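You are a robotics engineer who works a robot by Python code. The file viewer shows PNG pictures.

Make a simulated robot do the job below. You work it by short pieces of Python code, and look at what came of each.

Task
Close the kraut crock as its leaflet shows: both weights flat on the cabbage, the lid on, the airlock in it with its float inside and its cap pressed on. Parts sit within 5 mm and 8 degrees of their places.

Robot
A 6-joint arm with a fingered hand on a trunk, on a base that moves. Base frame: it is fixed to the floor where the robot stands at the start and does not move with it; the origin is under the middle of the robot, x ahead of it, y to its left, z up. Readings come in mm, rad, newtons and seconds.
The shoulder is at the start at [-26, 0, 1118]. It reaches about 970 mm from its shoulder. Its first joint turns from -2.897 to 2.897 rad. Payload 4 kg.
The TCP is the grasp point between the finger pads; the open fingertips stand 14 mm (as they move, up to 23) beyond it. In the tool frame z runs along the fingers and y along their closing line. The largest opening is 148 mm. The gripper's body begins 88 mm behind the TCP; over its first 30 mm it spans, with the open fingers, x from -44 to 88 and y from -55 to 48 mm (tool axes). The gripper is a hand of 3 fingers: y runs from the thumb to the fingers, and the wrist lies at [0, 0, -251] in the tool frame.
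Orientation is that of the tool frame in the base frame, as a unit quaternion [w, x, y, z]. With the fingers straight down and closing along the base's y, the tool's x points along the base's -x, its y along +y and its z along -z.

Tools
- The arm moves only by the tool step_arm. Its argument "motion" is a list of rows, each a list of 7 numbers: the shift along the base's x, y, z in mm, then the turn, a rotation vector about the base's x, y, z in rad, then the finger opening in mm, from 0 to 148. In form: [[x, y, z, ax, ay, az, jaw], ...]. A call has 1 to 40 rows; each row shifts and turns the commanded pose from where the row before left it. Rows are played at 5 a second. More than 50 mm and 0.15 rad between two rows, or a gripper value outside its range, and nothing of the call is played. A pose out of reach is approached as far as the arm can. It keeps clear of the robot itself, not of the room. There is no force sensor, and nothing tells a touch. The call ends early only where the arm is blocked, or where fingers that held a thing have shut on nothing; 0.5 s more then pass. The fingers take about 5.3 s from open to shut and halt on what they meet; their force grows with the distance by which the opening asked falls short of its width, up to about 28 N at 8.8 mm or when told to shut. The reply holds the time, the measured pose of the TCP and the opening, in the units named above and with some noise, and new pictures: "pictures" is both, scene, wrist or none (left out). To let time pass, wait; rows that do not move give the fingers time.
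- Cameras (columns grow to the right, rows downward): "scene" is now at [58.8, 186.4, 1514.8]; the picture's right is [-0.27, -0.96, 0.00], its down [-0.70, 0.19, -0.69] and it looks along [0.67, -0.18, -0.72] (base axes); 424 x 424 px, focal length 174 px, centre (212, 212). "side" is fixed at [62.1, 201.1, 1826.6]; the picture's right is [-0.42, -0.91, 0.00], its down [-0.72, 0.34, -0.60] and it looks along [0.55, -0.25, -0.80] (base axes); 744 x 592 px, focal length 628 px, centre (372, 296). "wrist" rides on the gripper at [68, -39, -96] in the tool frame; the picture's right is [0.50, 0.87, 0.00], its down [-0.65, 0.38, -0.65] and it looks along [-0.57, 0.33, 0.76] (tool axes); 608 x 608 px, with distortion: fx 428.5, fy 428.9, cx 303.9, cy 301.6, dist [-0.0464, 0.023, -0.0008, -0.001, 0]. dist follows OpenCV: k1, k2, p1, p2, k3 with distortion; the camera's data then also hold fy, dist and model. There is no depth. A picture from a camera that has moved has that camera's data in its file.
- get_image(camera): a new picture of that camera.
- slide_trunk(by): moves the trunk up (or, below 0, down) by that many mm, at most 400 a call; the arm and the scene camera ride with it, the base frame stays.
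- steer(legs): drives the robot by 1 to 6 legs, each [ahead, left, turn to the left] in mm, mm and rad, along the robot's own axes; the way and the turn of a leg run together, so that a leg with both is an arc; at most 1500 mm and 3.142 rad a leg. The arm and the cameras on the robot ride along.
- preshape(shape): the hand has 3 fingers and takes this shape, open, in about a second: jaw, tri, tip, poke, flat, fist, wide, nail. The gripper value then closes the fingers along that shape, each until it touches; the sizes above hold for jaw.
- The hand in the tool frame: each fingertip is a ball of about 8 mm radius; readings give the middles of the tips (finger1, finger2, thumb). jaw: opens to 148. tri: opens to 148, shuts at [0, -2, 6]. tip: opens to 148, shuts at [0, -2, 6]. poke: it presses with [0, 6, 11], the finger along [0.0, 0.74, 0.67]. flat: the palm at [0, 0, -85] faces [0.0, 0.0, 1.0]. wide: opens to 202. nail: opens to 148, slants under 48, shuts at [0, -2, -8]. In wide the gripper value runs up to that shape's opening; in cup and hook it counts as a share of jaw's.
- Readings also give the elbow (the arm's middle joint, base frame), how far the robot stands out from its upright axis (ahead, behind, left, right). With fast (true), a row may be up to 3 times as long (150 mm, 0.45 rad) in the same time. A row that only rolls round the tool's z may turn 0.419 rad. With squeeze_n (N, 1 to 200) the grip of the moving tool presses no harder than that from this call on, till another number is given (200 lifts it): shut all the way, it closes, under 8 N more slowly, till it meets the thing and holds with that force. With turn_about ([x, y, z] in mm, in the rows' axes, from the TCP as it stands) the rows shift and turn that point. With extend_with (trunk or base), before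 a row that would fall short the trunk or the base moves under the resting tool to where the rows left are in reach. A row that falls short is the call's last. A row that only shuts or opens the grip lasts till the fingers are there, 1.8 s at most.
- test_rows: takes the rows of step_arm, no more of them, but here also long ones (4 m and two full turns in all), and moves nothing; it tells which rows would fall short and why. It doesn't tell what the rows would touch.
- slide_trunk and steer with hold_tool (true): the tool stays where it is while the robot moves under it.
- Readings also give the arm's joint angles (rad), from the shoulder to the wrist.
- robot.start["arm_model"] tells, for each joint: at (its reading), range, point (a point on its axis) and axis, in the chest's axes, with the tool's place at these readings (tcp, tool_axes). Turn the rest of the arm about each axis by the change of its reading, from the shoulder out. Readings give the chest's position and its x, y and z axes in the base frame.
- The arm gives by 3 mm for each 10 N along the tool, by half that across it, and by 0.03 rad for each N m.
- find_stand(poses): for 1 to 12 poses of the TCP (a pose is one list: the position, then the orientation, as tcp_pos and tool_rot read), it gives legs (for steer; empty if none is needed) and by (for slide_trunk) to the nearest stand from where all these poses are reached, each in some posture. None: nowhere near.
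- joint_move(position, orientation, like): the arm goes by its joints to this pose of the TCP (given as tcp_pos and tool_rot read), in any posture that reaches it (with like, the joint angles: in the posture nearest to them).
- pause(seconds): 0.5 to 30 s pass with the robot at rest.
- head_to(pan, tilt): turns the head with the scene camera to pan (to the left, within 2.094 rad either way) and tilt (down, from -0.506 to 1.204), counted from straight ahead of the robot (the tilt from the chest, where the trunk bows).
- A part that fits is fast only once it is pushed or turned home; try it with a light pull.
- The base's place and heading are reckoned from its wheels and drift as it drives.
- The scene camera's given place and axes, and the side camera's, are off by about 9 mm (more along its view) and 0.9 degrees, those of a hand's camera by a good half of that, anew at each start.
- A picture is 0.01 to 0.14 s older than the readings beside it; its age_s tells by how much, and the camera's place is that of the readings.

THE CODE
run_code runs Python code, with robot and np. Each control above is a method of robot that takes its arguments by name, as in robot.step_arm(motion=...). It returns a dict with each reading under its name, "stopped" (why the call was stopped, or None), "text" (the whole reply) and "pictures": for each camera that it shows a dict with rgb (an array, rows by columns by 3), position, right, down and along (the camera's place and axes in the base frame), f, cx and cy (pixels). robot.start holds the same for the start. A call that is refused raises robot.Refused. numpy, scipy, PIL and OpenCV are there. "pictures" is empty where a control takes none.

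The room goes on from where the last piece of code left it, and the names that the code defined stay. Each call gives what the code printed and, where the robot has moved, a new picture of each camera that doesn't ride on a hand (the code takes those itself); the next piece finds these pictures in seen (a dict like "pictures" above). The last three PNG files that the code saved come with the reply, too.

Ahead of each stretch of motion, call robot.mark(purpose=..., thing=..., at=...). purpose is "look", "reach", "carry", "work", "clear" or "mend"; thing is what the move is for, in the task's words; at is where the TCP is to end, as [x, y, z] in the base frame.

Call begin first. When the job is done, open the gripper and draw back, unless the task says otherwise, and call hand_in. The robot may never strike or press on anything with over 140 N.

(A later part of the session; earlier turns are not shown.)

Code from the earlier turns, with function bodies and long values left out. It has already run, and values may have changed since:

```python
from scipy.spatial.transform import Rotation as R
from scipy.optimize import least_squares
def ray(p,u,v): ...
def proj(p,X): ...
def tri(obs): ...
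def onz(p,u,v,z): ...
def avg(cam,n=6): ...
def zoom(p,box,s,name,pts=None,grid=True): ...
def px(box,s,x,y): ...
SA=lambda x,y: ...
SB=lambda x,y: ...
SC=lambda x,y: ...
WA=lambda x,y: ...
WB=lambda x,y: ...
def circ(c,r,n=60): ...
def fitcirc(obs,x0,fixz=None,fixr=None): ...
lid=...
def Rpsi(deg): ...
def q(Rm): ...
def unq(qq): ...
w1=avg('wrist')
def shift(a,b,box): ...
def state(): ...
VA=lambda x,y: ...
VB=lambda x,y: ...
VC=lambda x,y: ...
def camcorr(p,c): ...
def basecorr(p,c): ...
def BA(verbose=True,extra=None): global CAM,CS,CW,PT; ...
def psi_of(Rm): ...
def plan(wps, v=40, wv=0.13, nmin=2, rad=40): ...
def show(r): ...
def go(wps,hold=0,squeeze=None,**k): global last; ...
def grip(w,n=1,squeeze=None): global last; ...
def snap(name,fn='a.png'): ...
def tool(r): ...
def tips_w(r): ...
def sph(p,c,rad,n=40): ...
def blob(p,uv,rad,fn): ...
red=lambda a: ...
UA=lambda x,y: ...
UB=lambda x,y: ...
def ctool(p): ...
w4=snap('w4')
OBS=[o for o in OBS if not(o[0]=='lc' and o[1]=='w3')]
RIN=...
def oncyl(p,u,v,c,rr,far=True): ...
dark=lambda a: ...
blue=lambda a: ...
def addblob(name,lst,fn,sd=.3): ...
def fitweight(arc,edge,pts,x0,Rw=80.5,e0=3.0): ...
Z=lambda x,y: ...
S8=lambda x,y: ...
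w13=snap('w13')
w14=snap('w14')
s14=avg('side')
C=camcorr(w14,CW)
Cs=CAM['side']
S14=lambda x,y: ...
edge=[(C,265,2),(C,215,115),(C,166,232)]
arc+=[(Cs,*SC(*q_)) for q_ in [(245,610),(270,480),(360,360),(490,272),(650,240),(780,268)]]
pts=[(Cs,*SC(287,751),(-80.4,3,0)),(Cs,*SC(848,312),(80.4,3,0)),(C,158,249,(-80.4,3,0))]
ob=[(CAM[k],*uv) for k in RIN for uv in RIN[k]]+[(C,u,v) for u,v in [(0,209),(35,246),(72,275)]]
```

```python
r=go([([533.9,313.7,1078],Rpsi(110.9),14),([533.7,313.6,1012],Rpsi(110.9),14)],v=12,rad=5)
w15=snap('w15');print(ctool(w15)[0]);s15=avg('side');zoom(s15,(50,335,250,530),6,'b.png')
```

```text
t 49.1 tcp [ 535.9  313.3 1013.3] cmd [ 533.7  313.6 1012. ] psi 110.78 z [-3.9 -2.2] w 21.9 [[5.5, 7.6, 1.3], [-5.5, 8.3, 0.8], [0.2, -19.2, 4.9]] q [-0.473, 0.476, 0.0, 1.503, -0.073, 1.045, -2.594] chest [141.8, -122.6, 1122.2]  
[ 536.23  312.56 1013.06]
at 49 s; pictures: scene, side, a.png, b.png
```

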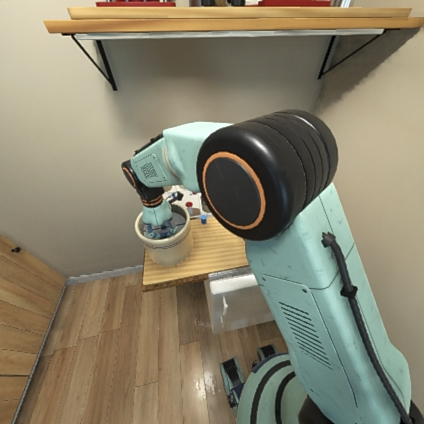

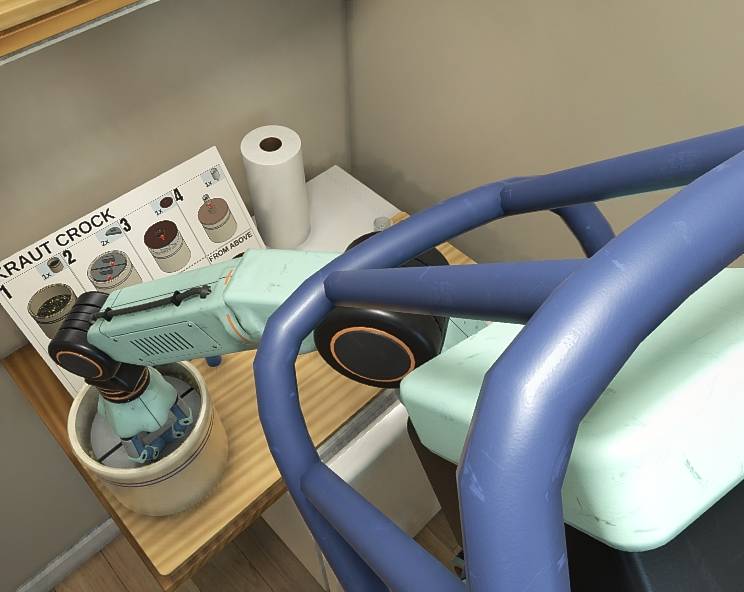

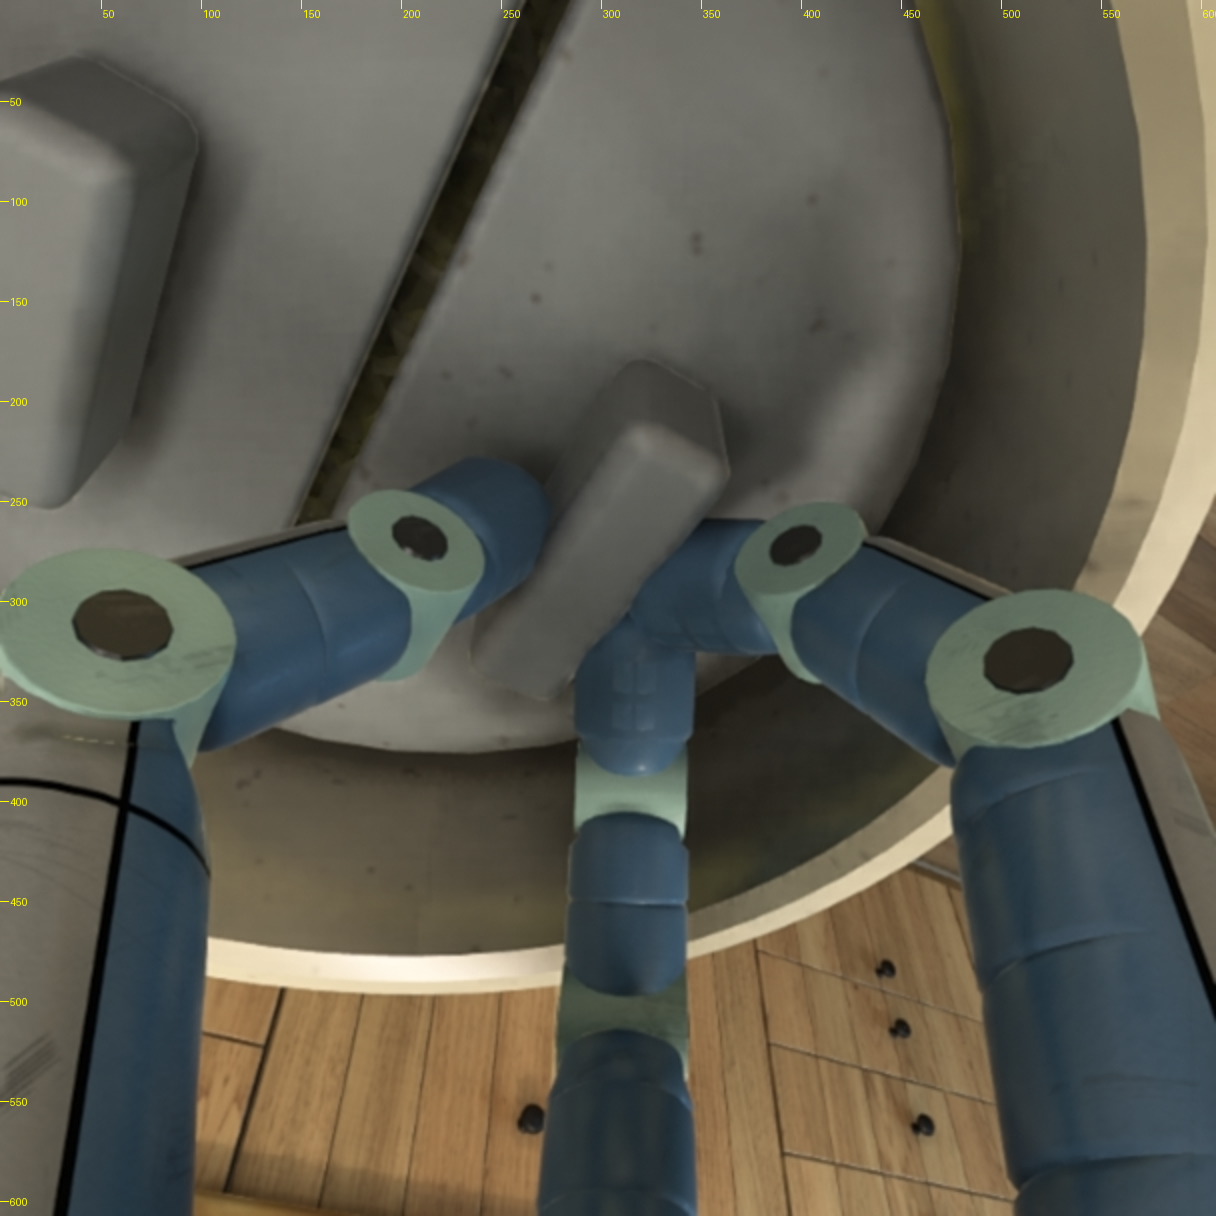

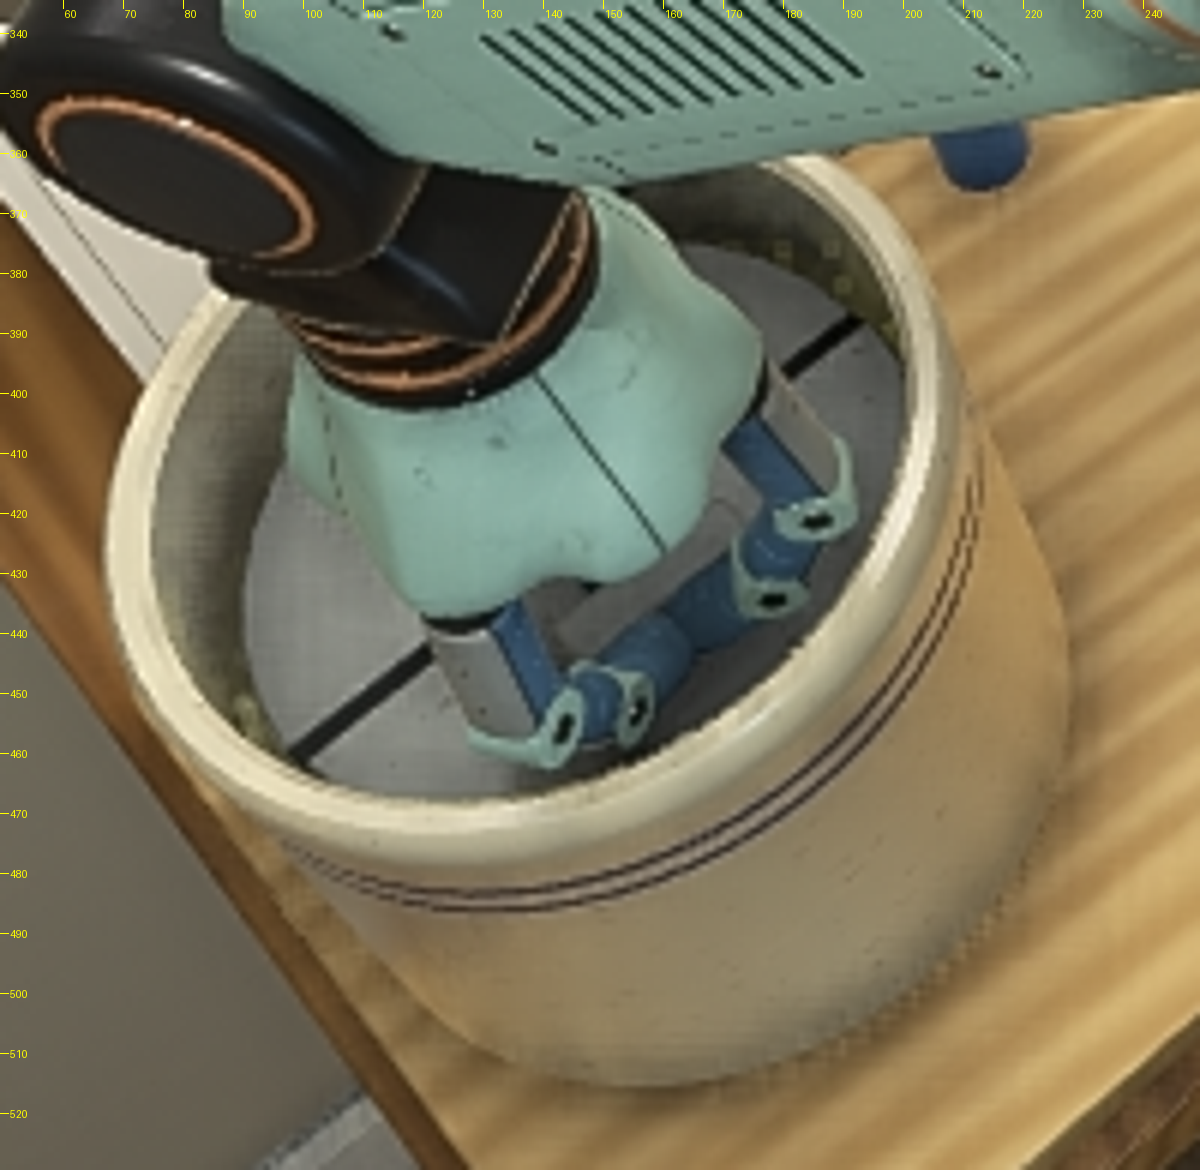

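```python
C=camcorr(w15,CW)
arc=[(C,u,v) for u,v in [(453,0),(474,62),(480,125),(471,195),(442,266),(140,365),(190,374.5),(240,376),(283,371),(350,347),(380,328)]]
edge=[(C,286,0),(C,227,127),(C,167,256)]
print('A wrist only',fitweight(arc,edge,[],[576,326,997,110,0,0]))
print([onz(C,u,v,997.3) for u,v in [(255,0),(143,262),(286,0),(167,256)]])
RIN['w15']=[(556,0),(568,62),(573,125),(569,185),(556,242),(537,294),(470,382),(420,420),(346,456),(278,472),(215,478),(160,476),(108,468)]
RIN['w14']=[(0,209),(35,246),(72,275)]
CAM['w15']=C;CAM['w14']=camcorr(w14,CW)
ob=[(CAM[k],*uv) for k in ['w8','w9','w14','w15'] for uv in RIN[k]]
x,e=fitcirc(ob,[560,320,1040,86]);print(x,e,[round(np.linalg.norm(onz(*o,x[2])[:2]-x[:2]),1) for o in ob])
lidobs=[(CAM['side'],*o[1:]) for o in lid[:8]]+[(CAM['w0'],*o[1:]) for o in lid[8:]]+[(CAM['w1'],*VB(*q_)) for q_ in [(76,440),(180,215),(470,106),(740,205),(849,430),(740,665),(450,772),(180,672)]]+[(CAM['w4'],u,v) for u,v in [(370,352),(385,400),(430,432),(490,442),(607,178)]]+[(CAM['w2'],u,v) for u,v in [(407,355),(430,403),(500,427),(607,211)]]
LD,e=fitcirc(lidobs,[690,-55,890,95]);print('lid',LD,e,PT['hole'])
pts=np.vstack([proj(CAM['w4'],circ(LD[:3],LD[3],200)),proj(CAM['w4'],circ([*LD[:2],LD[2]-6],LD[3],200)),proj(CAM['w4'],circ([*LD[:2],873.6],82,200)),proj(CAM['w4'],circ(PT['hole'],22)),proj(CAM['w4'],circ(LD[:3],22))])
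zoom(w4,(350,140,608,460),4,'a.png',pts)
pts=np.vstack([proj(CAM['w1'],circ(LD[:3],LD[3],100)),proj(CAM['w1'],circ(PT['hole'],22,30)),proj(CAM['w1'],circ(LD[:3],22,30))])
zoom(w1,(230,140,410,310),7,'b.png',pts)
```

```text
A wrist only (array([575.79, 327.28, 999.54, 110.97,  -0.15,   1.83]), np.float64(0.6637686332929477), array([0.25, 0.41, 1.03, 0.31, 0.64, 0.73]))
[array([596.91, 279.65, 997.3 ]), array([568.37, 354.88, 997.3 ]), array([592.76, 274.47, 997.3 ]), array([565.06, 347.  , 997.3 ])]
[ 576.44  326.88 1038.58   85.02] 1.1520519054998541 [np.float64(87.3), np.float64(85.4), np.float64(86.9), np.float64(85.7), np.float64(85.2), np.float64(85.0), np.float64(84.9), np.float64(84.4), np.float64(84.9), np.float64(82.7), np.float64(82.2), np.float64(83.9), np.float64(84.6), np.float64(85.9), np.float64(86.6), np.float64(85.8), np.float64(86.9), np.float64(87.0), np.float64(87.0), np.float64(84.8), np.float64(84.7), np.float64(84.6), np.float64(84.4), np.float64(84.3), np.float64(84.5), np.float64(84.1), np.float64(83.9), np.float64(84.5), np.float64(84.3), np.float64(84.9), np.float64(85.0), np.float64(84.3)]
lid [694.57 -57.47 887.85  96.75] 0.7499953082278236 [695.28 -57.62 915.04]
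at 49 s; pictures: a.png, b.png
```

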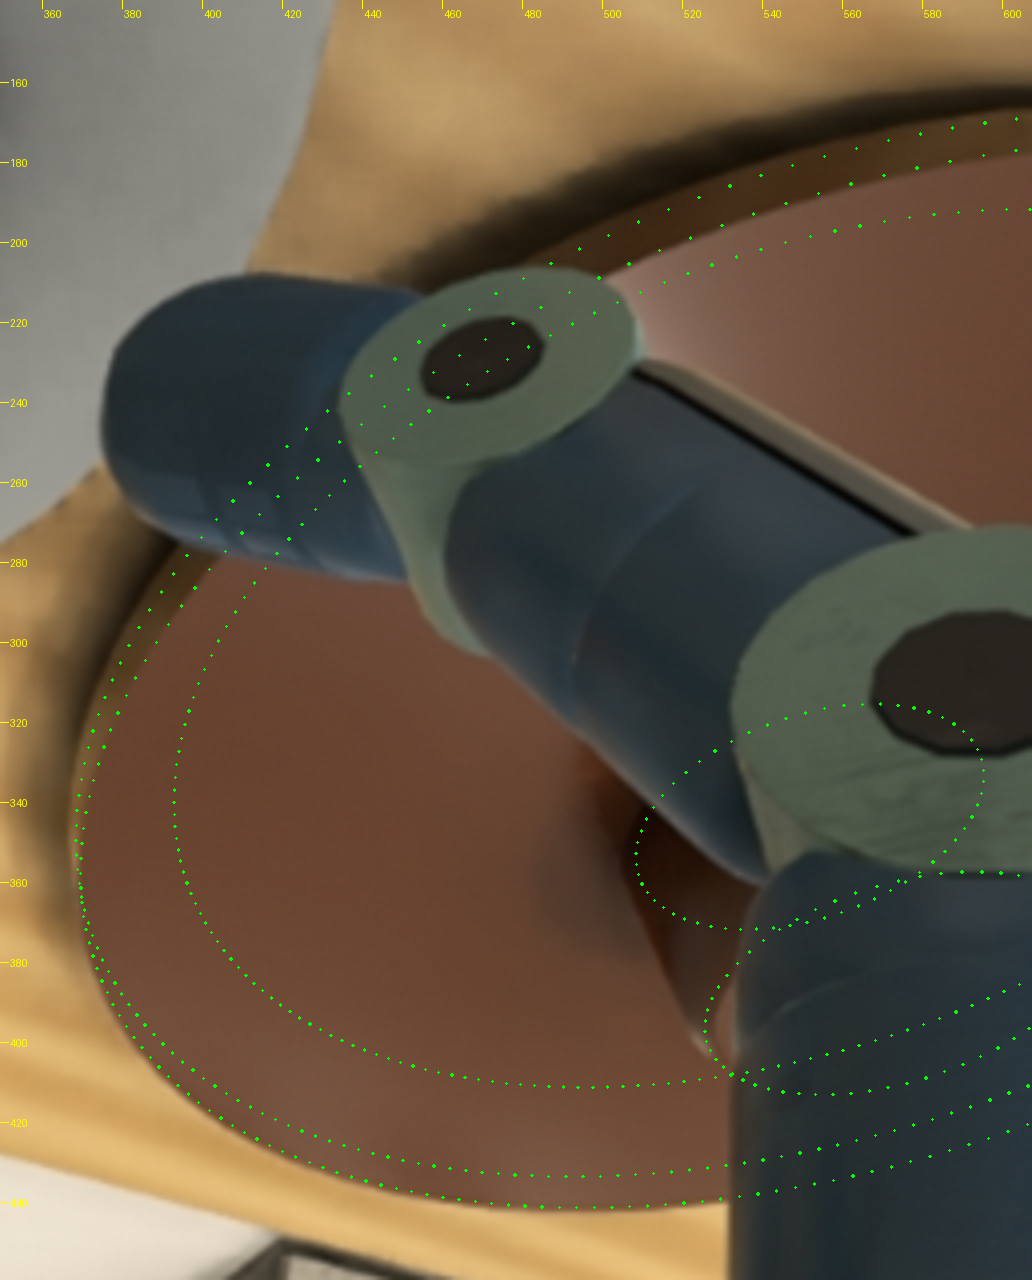

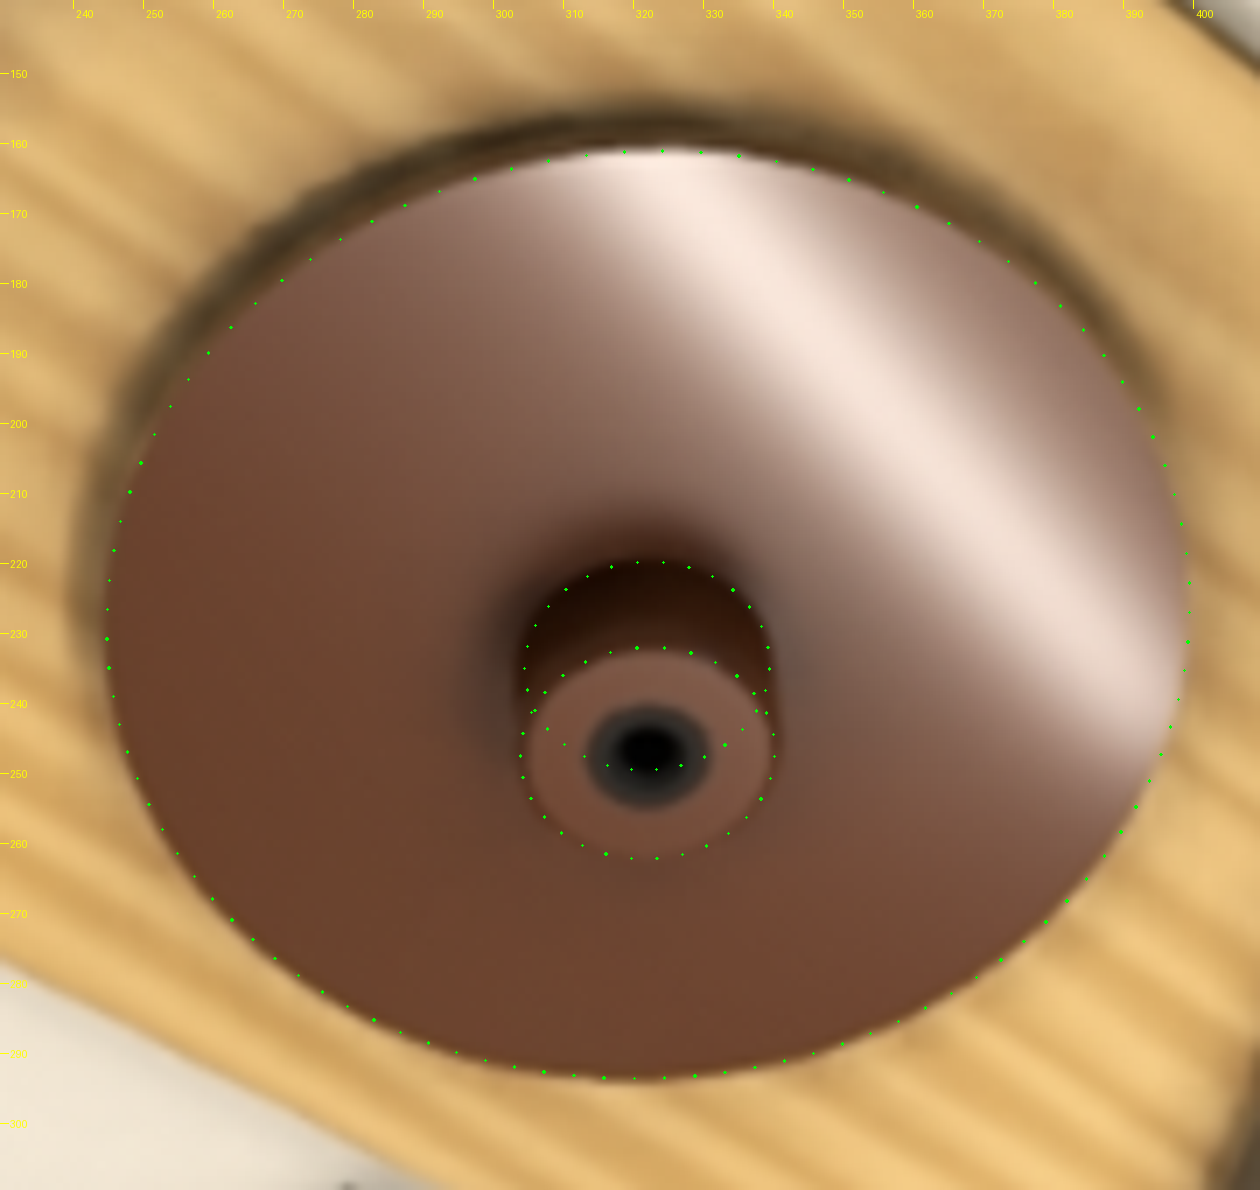

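```python
robot.mark(purpose='clear',thing='second weight',at=[537,313,1090])
r=grip(34,1)
robot.mark(purpose='reach',thing='lid',at=[695,-57.5,906])
r=go([([536,314,1050],Rpsi(110.9),34),([540,308,1098],Rpsi(108),38),([610,150,1098],Rpsi(88),55),([695,-57.5,1000],Rpsi(60),68),([695,-57.5,952],Rpsi(60),68)],v=34,rad=40)
w16=snap('w16');print(ctool(w16)[0]);s16=avg('side');zoom(s16,(50,335,250,530),6,'b.png')
```

```text
t 50.4 tcp [ 535.2  313.8 1011.9] cmd [ 533.7  313.6 1012. ] psi 110.78 z [-3.9 -2.2] w 34.8 [[21.5, 11.5, 5.6], [-21.4, 12.2, 5.7], [-0.1, -25.4, 5.9]] q [-0.471, 0.476, 0.0, 1.503, -0.072, 1.042, -2.594] chest [141.8, -122.7, 1122.1]  
t 54.7 tcp [697.  -58.9 950.8] cmd [695.  -57.5 952. ] psi 60.00 z [-5.5  1.5] w 67.7 [[35.8, 20.7, 6.2], [-35.9, 21.2, 6.1], [0.0, -40.7, 5.5]] q [0.318, 0.48, 0.0, 1.682, 0.059, 0.852, -2.564] chest [141.8, -122.7, 1122.1]  
[697.29 -58.65 950.74]
at 55 s; pictures: scene, side, a.png, b.png
```

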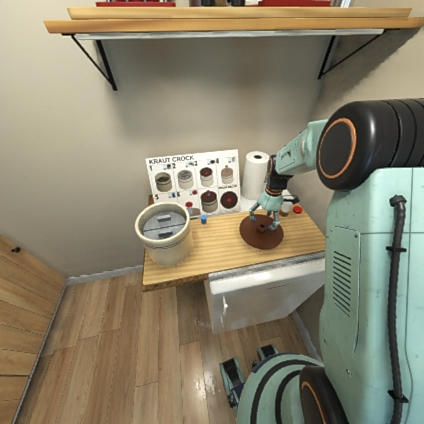

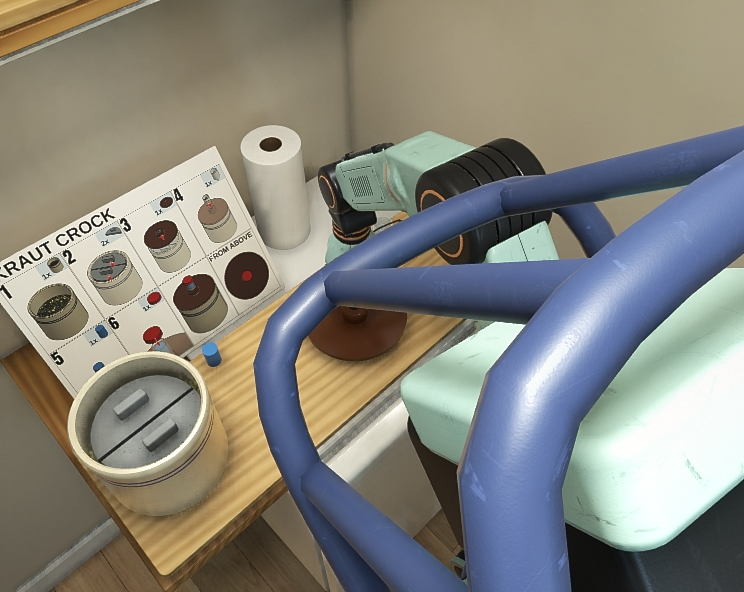

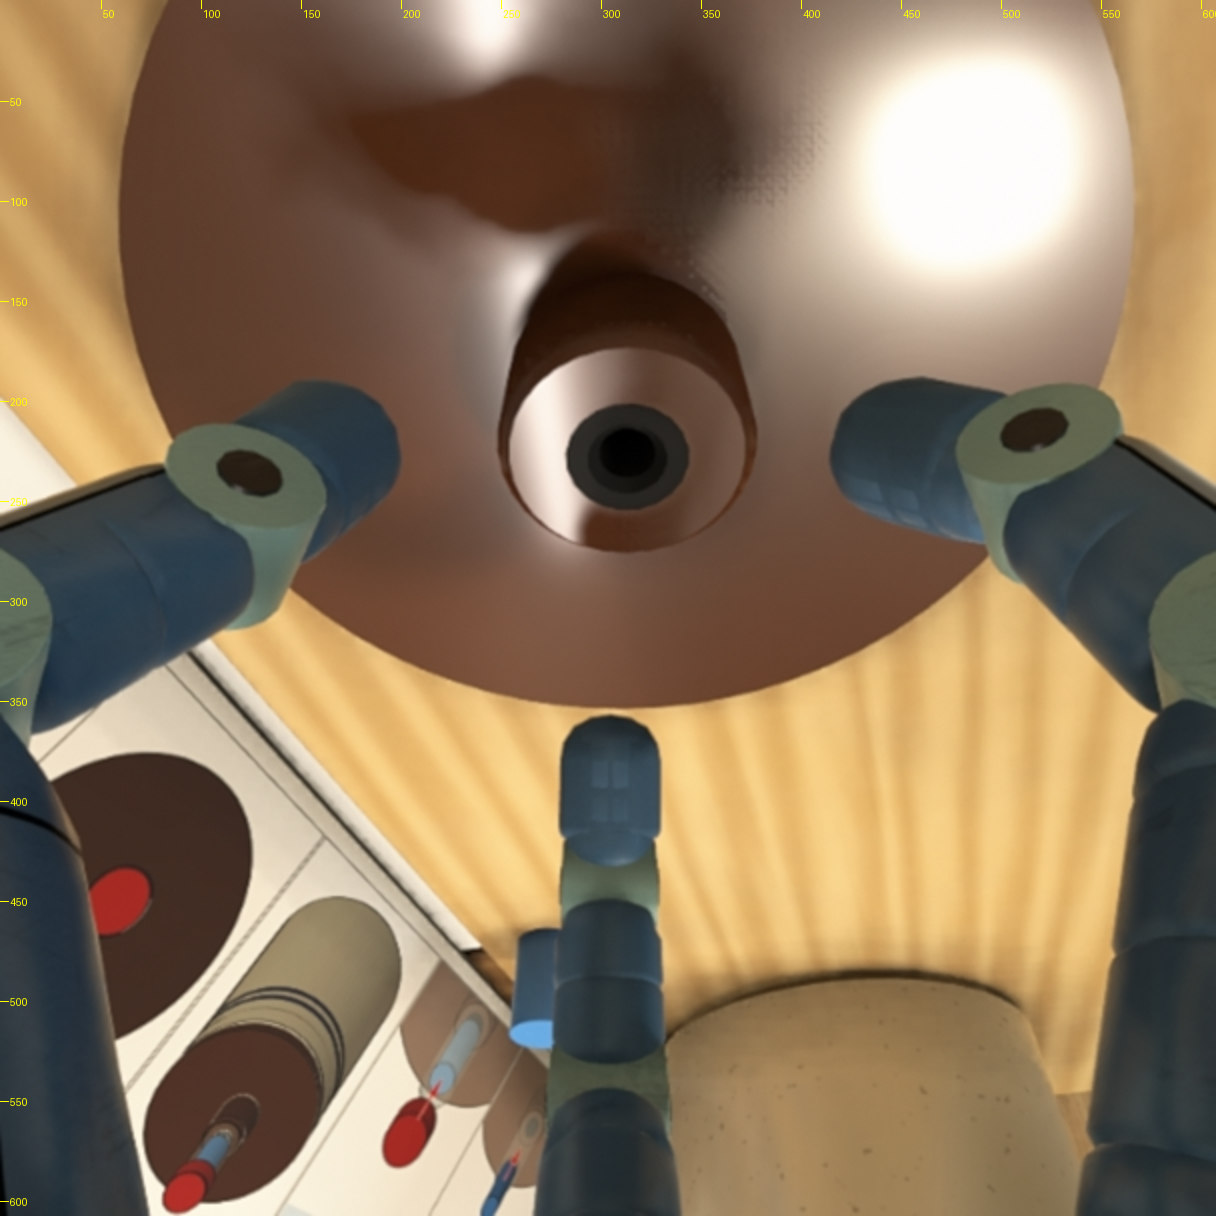

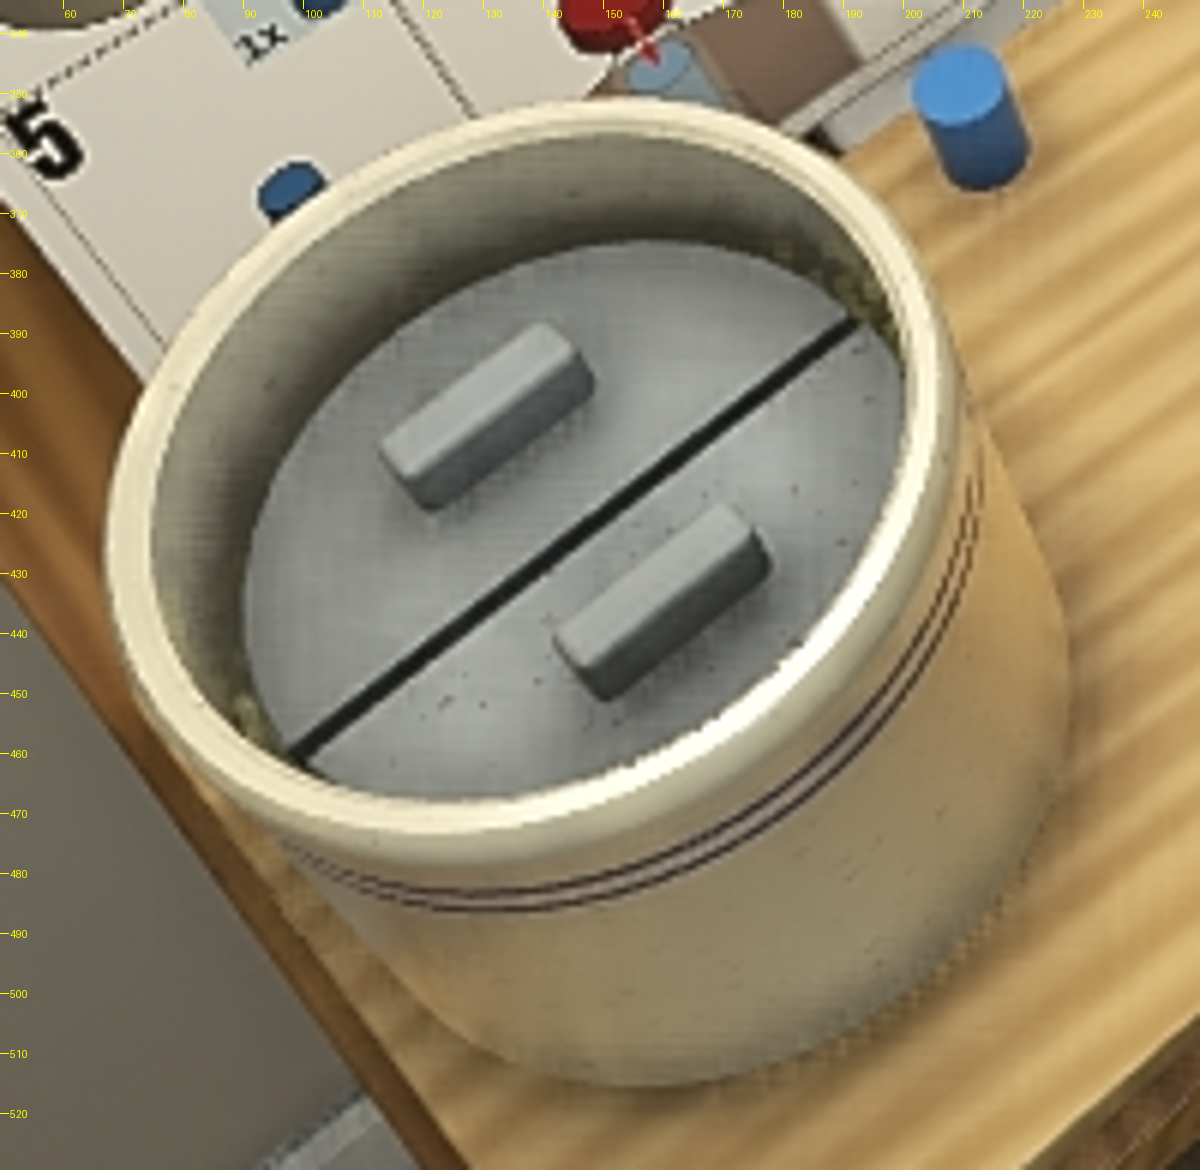

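```python
from scipy.ndimage import map_coordinates, gaussian_filter
def circ3(c,r,n=72,ax=None,a0=0,a1=360):
    t=np.radians(np.linspace(a0,a1,n,endpoint=False));P=np.c_[r*np.cos(t),r*np.sin(t),0*t]
    if ax is not None: P=R.from_rotvec([ax[0],ax[1],0]).apply(P)
    return P+np.array(c[:3])
def edges(p,c,r,n=90,win=4,thr=3,ax=None,mask=None,fn=None):
    im=gaussian_filter(p['rgb'].astype(float),(.7,.7,0))
    if fn: im=fn(im)[...,None]
    A=proj(p,circ3(c,r,n,ax));T=np.roll(A,-1,0)-np.roll(A,1,0);N=np.c_[T[:,1],-T[:,0]];N/=np.linalg.norm(N,axis=1)[:,None]
    out=[];ts=np.arange(-win,win+.01,.2)
    for a,nn in zip(A,N):
        if not(win<a[0]<im.shape[1]-win-1 and win<a[1]<im.shape[0]-win-1):continue
        if mask and not mask(*a):continue
        Q=a+ts[:,None]*nn;v=np.stack([map_coordinates(im[...,k],[Q[:,1],Q[:,0]],order=3,prefilter=False) for k in range(im.shape[2])],1)
        g=np.linalg.norm(np.gradient(v,.2,axis=0),axis=1);i=g.argmax()
        if 0<i<len(ts)-1 and g[i]>thr: out.append(tuple(Q[i]))
    return out
def rfit(obs,x0,fixz=None,fixr=None):
    rays=[ray(*o) for o in obs];O=np.array([a for a,b in rays]);D=np.array([b for a,b in rays])
    def f(x):
        z=x[2] if fixz is None else fixz; rr=x[3] if fixr is None else fixr
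        t=(z-O[:,2])/D[:,2];X=O+D*t[:,None]
        return np.r_[(np.linalg.norm(X[:,:2]-x[:2],axis=1)-rr)/t*428,1e-3*(x[2]-z),1e-3*(x[3]-rr)]
    s=least_squares(f,x0,loss='cauchy',f_scale=.5);return s.x,round(float(np.median(np.abs(s.fun))),2),len(obs)
OBS.append(('hole','w16',313.3,228.5,.5));OBS.append(('ld','w16',161.5,418.3,.6))
s=BA();C=CAM['w16']
h=PT['hole']
e1=edges(C,h,11.2,win=3);g=rfit([(C,*e) for e in e1],[*h,11],fixz=h[2]);print('grommet',g)
e2=edges(C,h,21.3,win=3);print('knob top',rfit([(C,*e) for e in e2],[*h,21],fixz=h[2]))
e3=edges(C,[h[0],h[1],889],97,n=150,win=6);print('lid',rfit([(C,*e) for e in e3],[h[0],h[1],889,97],fixz=889))
e4=edges(C,h,7.2,win=3,thr=1);print('mouth',rfit([(C,*e) for e in e4],[*h,7],fixz=h[2]))
zoom(w16,(230,120,400,290),7,'a.png',e1+e2+e4)
```

```text
cw [ -1.51  -1.62   0.19 -10.8    0.87 -10.83] [0.72 2.25 2.57 1.52 1.62 1.56]
cs [-0.02 -3.63 -6.27  6.44 -1.67  4.85] cb [ 0.84  2.53 -7.4 ] rms 0.4639110966141657 max 2.406478212671608
A_far [705.49 165.05 891.66] [0.72 0.88 3.42]
A_h [624.23 131.29 912.16] [0.65 0.87 3.42]
A_near [590.42  51.76 891.58] [0.62 0.81 3.42]
B_far [ 807.89 -280.72  891.63] [1.   0.72 3.42]
B_h [ 721.91 -265.65  912.17] [0.86 0.64 3.42]
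B_near [ 650.98 -315.    891.56] [0.91 0.67 3.43]
airtop [ 825.9  -178.2   952.07] [1.12 0.73 3.55]
cap [ 855.28 -249.21  881.44] [1.31 0.72 3.61]
cap1x [822.46 265.24 968.19] [0.57 0.54 3.42]
dot [845.34  97.14 916.26] [0.37 0.64 3.43]
float [722.35 208.08 908.55] [0.69 0.87 3.48]
fr [1117.7  -169.96  854.14] [4.54 1.7  4.44]
hole [695.29 -57.24 915.19] [0.59 0.62 3.42]
lc [833.49  40.19 866.98] [0.89 1.47 3.53]
ld [802.18 135.03 867.77] [0.74 1.75 3.55]
lid1x [ 916.74  188.8  1083.27] [0.74 0.68 3.42]
towel [ 980.02  -22.84 1085.68] [1.18 0.91 3.49]
grommet (array([695.3 , -56.93, 915.19,  10.85]), 0.08, 90)
knob top (array([695.35, -56.95, 915.19,  20.78]), 0.11, 90)
lid (array([695.44, -57.22, 889.  ,  95.58]), 0.14, 97)
mouth (array([695.33, -56.77, 915.19,   7.01]), 0.09, 70)
at 55 s; pictures: a.png
```

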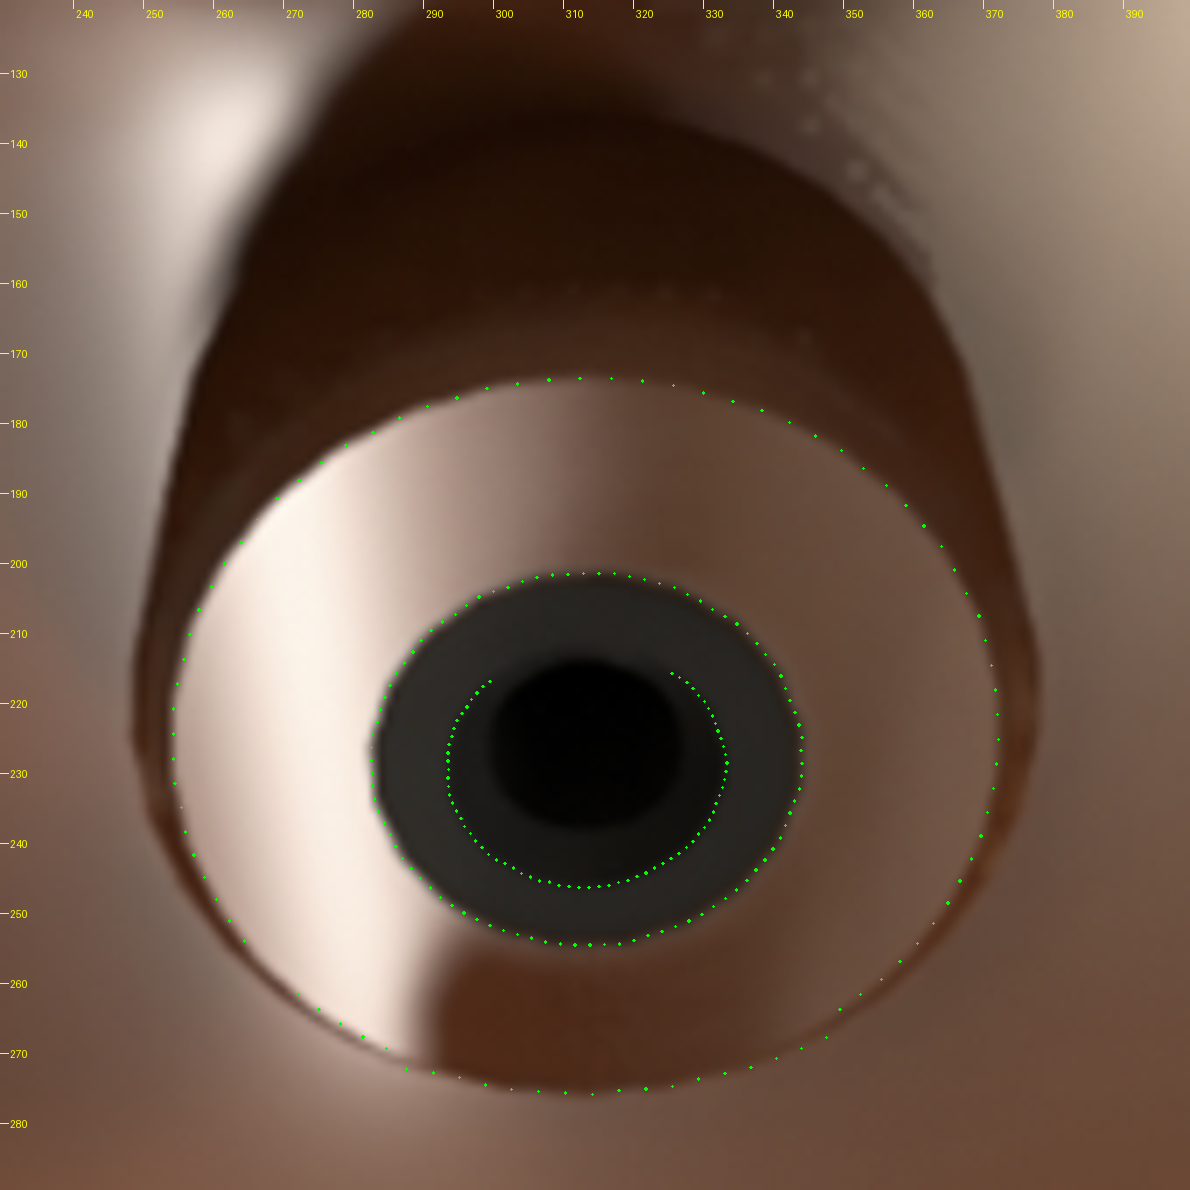

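```python
r=go([([693.0,-55.9,907.5],Rpsi(60),62)],v=14)
w17=snap('w17','b.png');t17=ctool(w17)[0];print(t17)
C=camcorr(w17,CW);e1=edges(C,h,10.85,win=7);g=rfit([(C,*e) for e in e1],[*h,11],fixz=h[2]);print('grommet',g)
if g[2]>60 and g[1]<.4 and np.linalg.norm(g[0][:2]-t17[:2])<2.5:
    r=grip(34,2,squeeze=26)
    w18=snap('w18');print(ctool(w18)[0])
```

```text
t 56.3 tcp [694.8 -56.  907.5] cmd [693.  -55.9 907.5] psi 60.00 z [-5.5  1.5] w 62.7 [[33.1, 19.8, 5.2], [-34.4, 19.2, 5.6], [0.4, -39.6, 5.6]] q [0.309, 0.548, 0.0, 1.712, 0.063, 0.754, -2.562] chest [141.7, -122.7, 1122.1]  
[695.77 -56.18 907.78]
grommet (array([695.85, -56.85, 915.19,  10.95]), 0.13, 90)
t 57.8 tcp [694.7 -55.3 905.1] cmd [693.  -55.9 907.5] psi 60.00 z [-5.5  1.5] w 42.5 [[24.2, 13.9, 5.1], [-23.5, 13.2, 4.1], [0.0, -26.6, 5.2]] q [0.309, 0.548, 0.0, 1.714, 0.063, 0.752, -2.562] chest [142.0, -122.7, 1122.1]  
[695.43 -55.75 907.93]
at 58 s; pictures: scene, side, b.png, a.png
```

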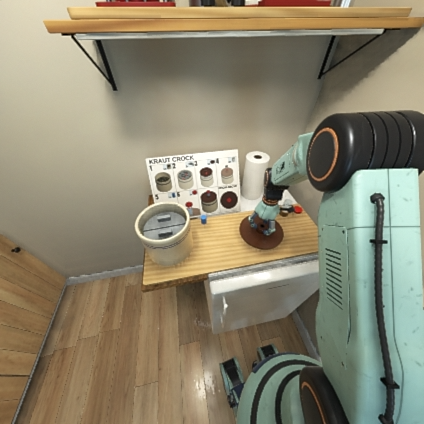

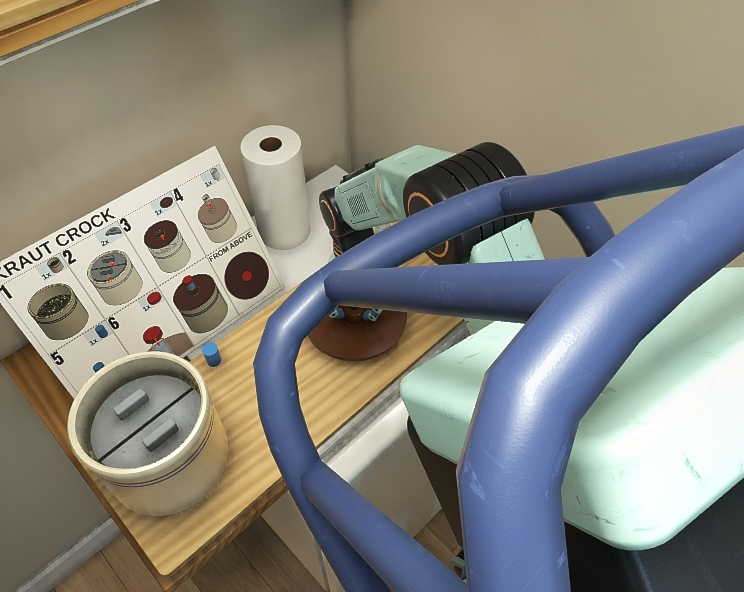

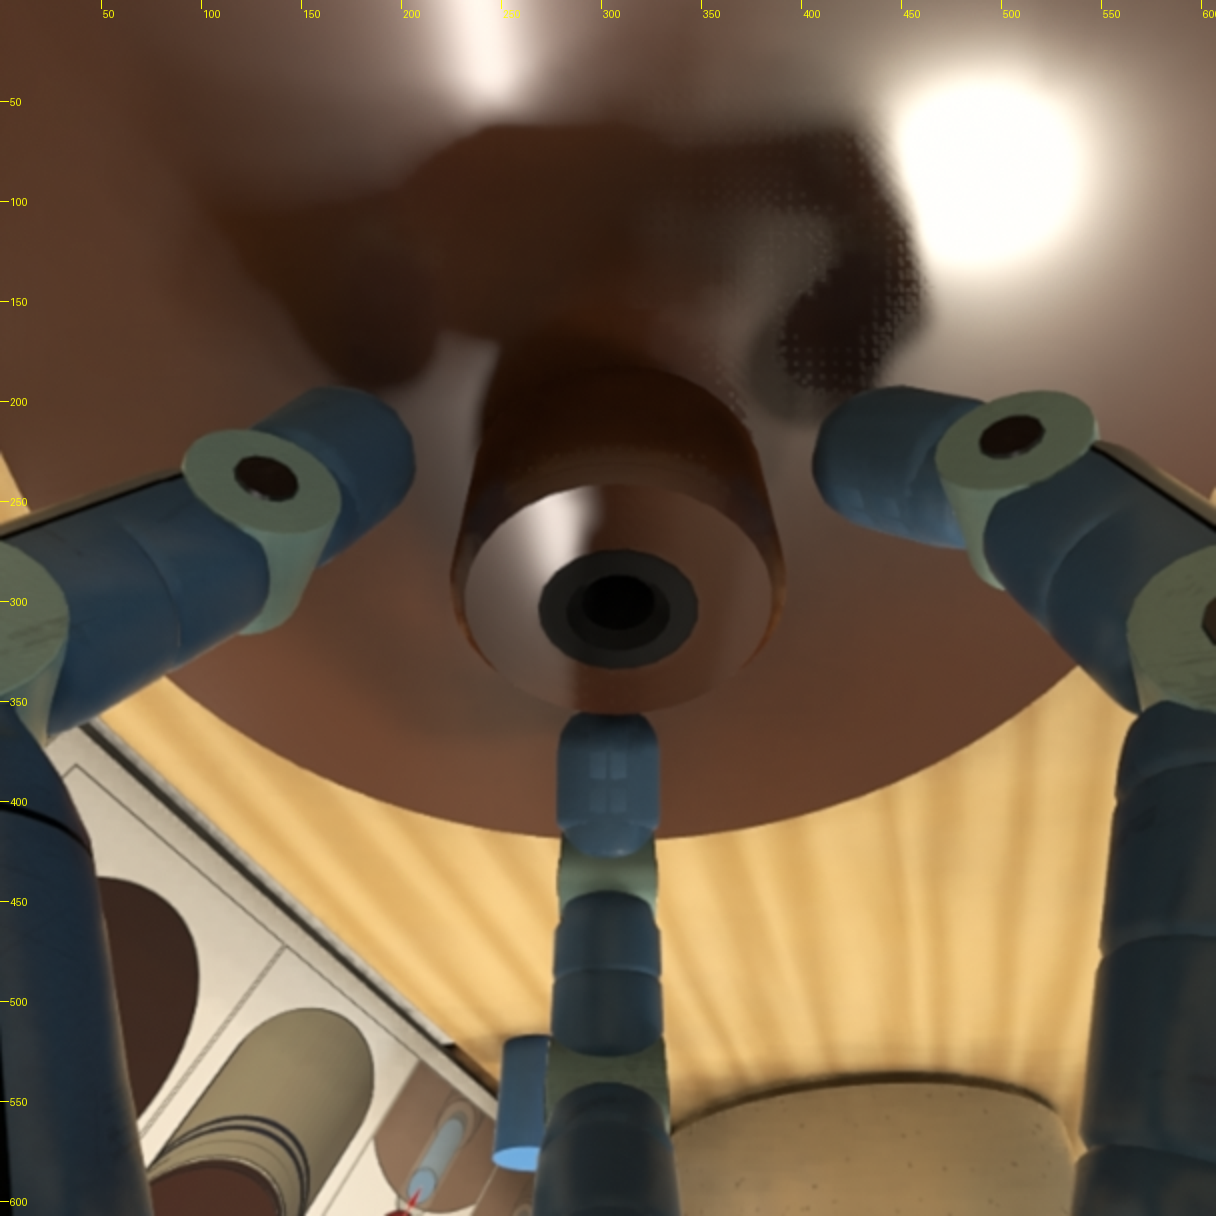

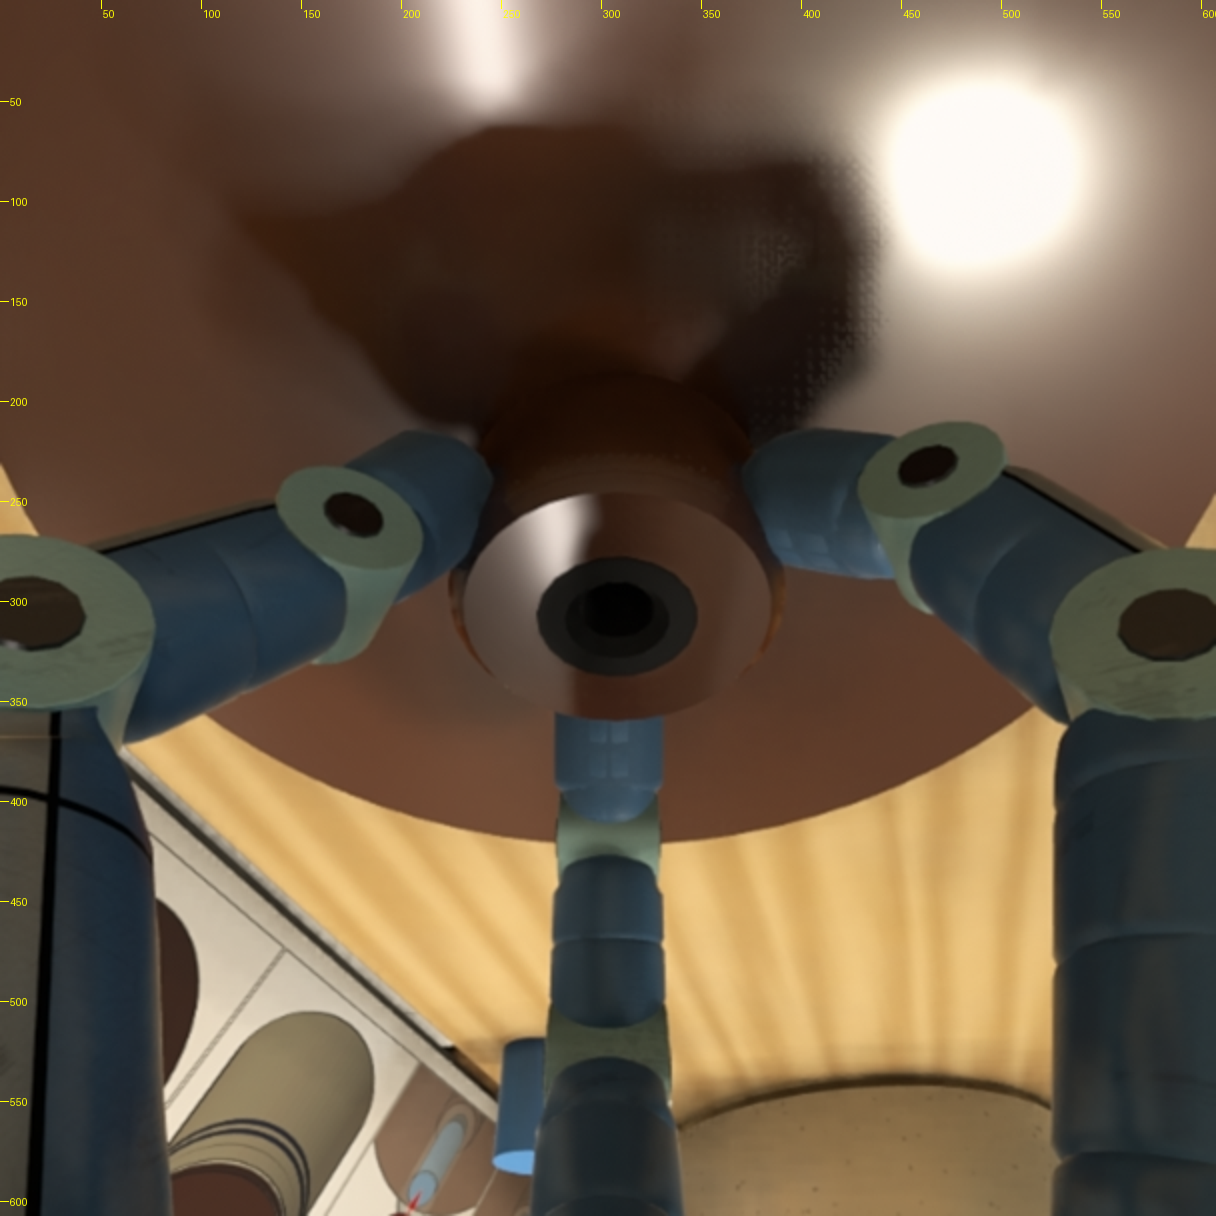

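```python
def knob(p,guess,win=6):
    C=camcorr(p,CW);x=np.array(guess,float)
    for w_ in (win,3):
        e=edges(C,x,10.93,win=w_);g=rfit([(C,*a) for a in e],[*x[:3],10.93],fixr=10.93);x=g[0][:3]
    return g
g18=knob(w18,h+[0,1,0]);d18=g18[0][:3]-ctool(w18)[0];print(g18,d18)
robot.mark(purpose='carry',thing='lid',at=[576,326,1066])
r=go([([691,-54,945],Rpsi(60),34)],v=14)
w19=snap('w19','c.png');t=ctool(w19)[0];g19=knob(w19,t+d18);d19=g19[0][:3]-t;print(t,g19,d19)
if g19[1]<.4 and g19[2]>60 and np.linalg.norm(d19-d18)<3:
    r=go([([672,-10,1080],Rpsi(65),34),([630,140,1108],Rpsi(78),34),([575,326.5,1108],Rpsi(90),34),([575,326.5,1088],Rpsi(90),34)],v=28,rad=50)
    w20=snap('w20');t=ctool(w20)[0];g20=knob(w20,t+d19);print(t,g20,g20[0][:3]-t);s20=avg('side');zoom(s20,(30,300,260,530),5,'b.png')
```

```text
(array([695.65, -56.12, 916.52,  10.93]), 0.2, 90) [ 0.22 -0.37  8.59]
t 59.8 tcp [692.9 -53.2 944.1] cmd [691. -54. 945.] psi 60.00 z [-5.5  1.5] w 42.5 [[24.2, 13.9, 5.1], [-23.5, 13.2, 4.1], [0.0, -26.6, 5.2]] q [0.309, 0.48, 0.0, 1.705, 0.058, 0.827, -2.555] chest [142.2, -122.7, 1122.1]  
[692.14 -55.1  944.76] (array([692.47, -55.39, 953.14,  10.93]), 0.19, 90) [ 0.33 -0.28  8.37]
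t 64.5 tcp [ 575.1  325.8 1087.2] cmd [ 575.   326.5 1088. ] psi 89.84 z [-4.2  1.4] w 42.8 [[24.2, 13.9, 5.1], [-23.5, 13.2, 4.1], [0.0, -26.6, 5.2]] q [-0.438, 0.511, 0.0, 1.211, -0.058, 1.299, -2.283] chest [142.1, -122.3, 1122.1]  
[ 575.96  325.55 1088.2 ] (array([ 576.45,  325.29, 1096.82,   10.93]), 0.21, 90) [ 0.49 -0.26  8.61]
at 64 s; pictures: scene, side, c.png, a.png, b.png
```

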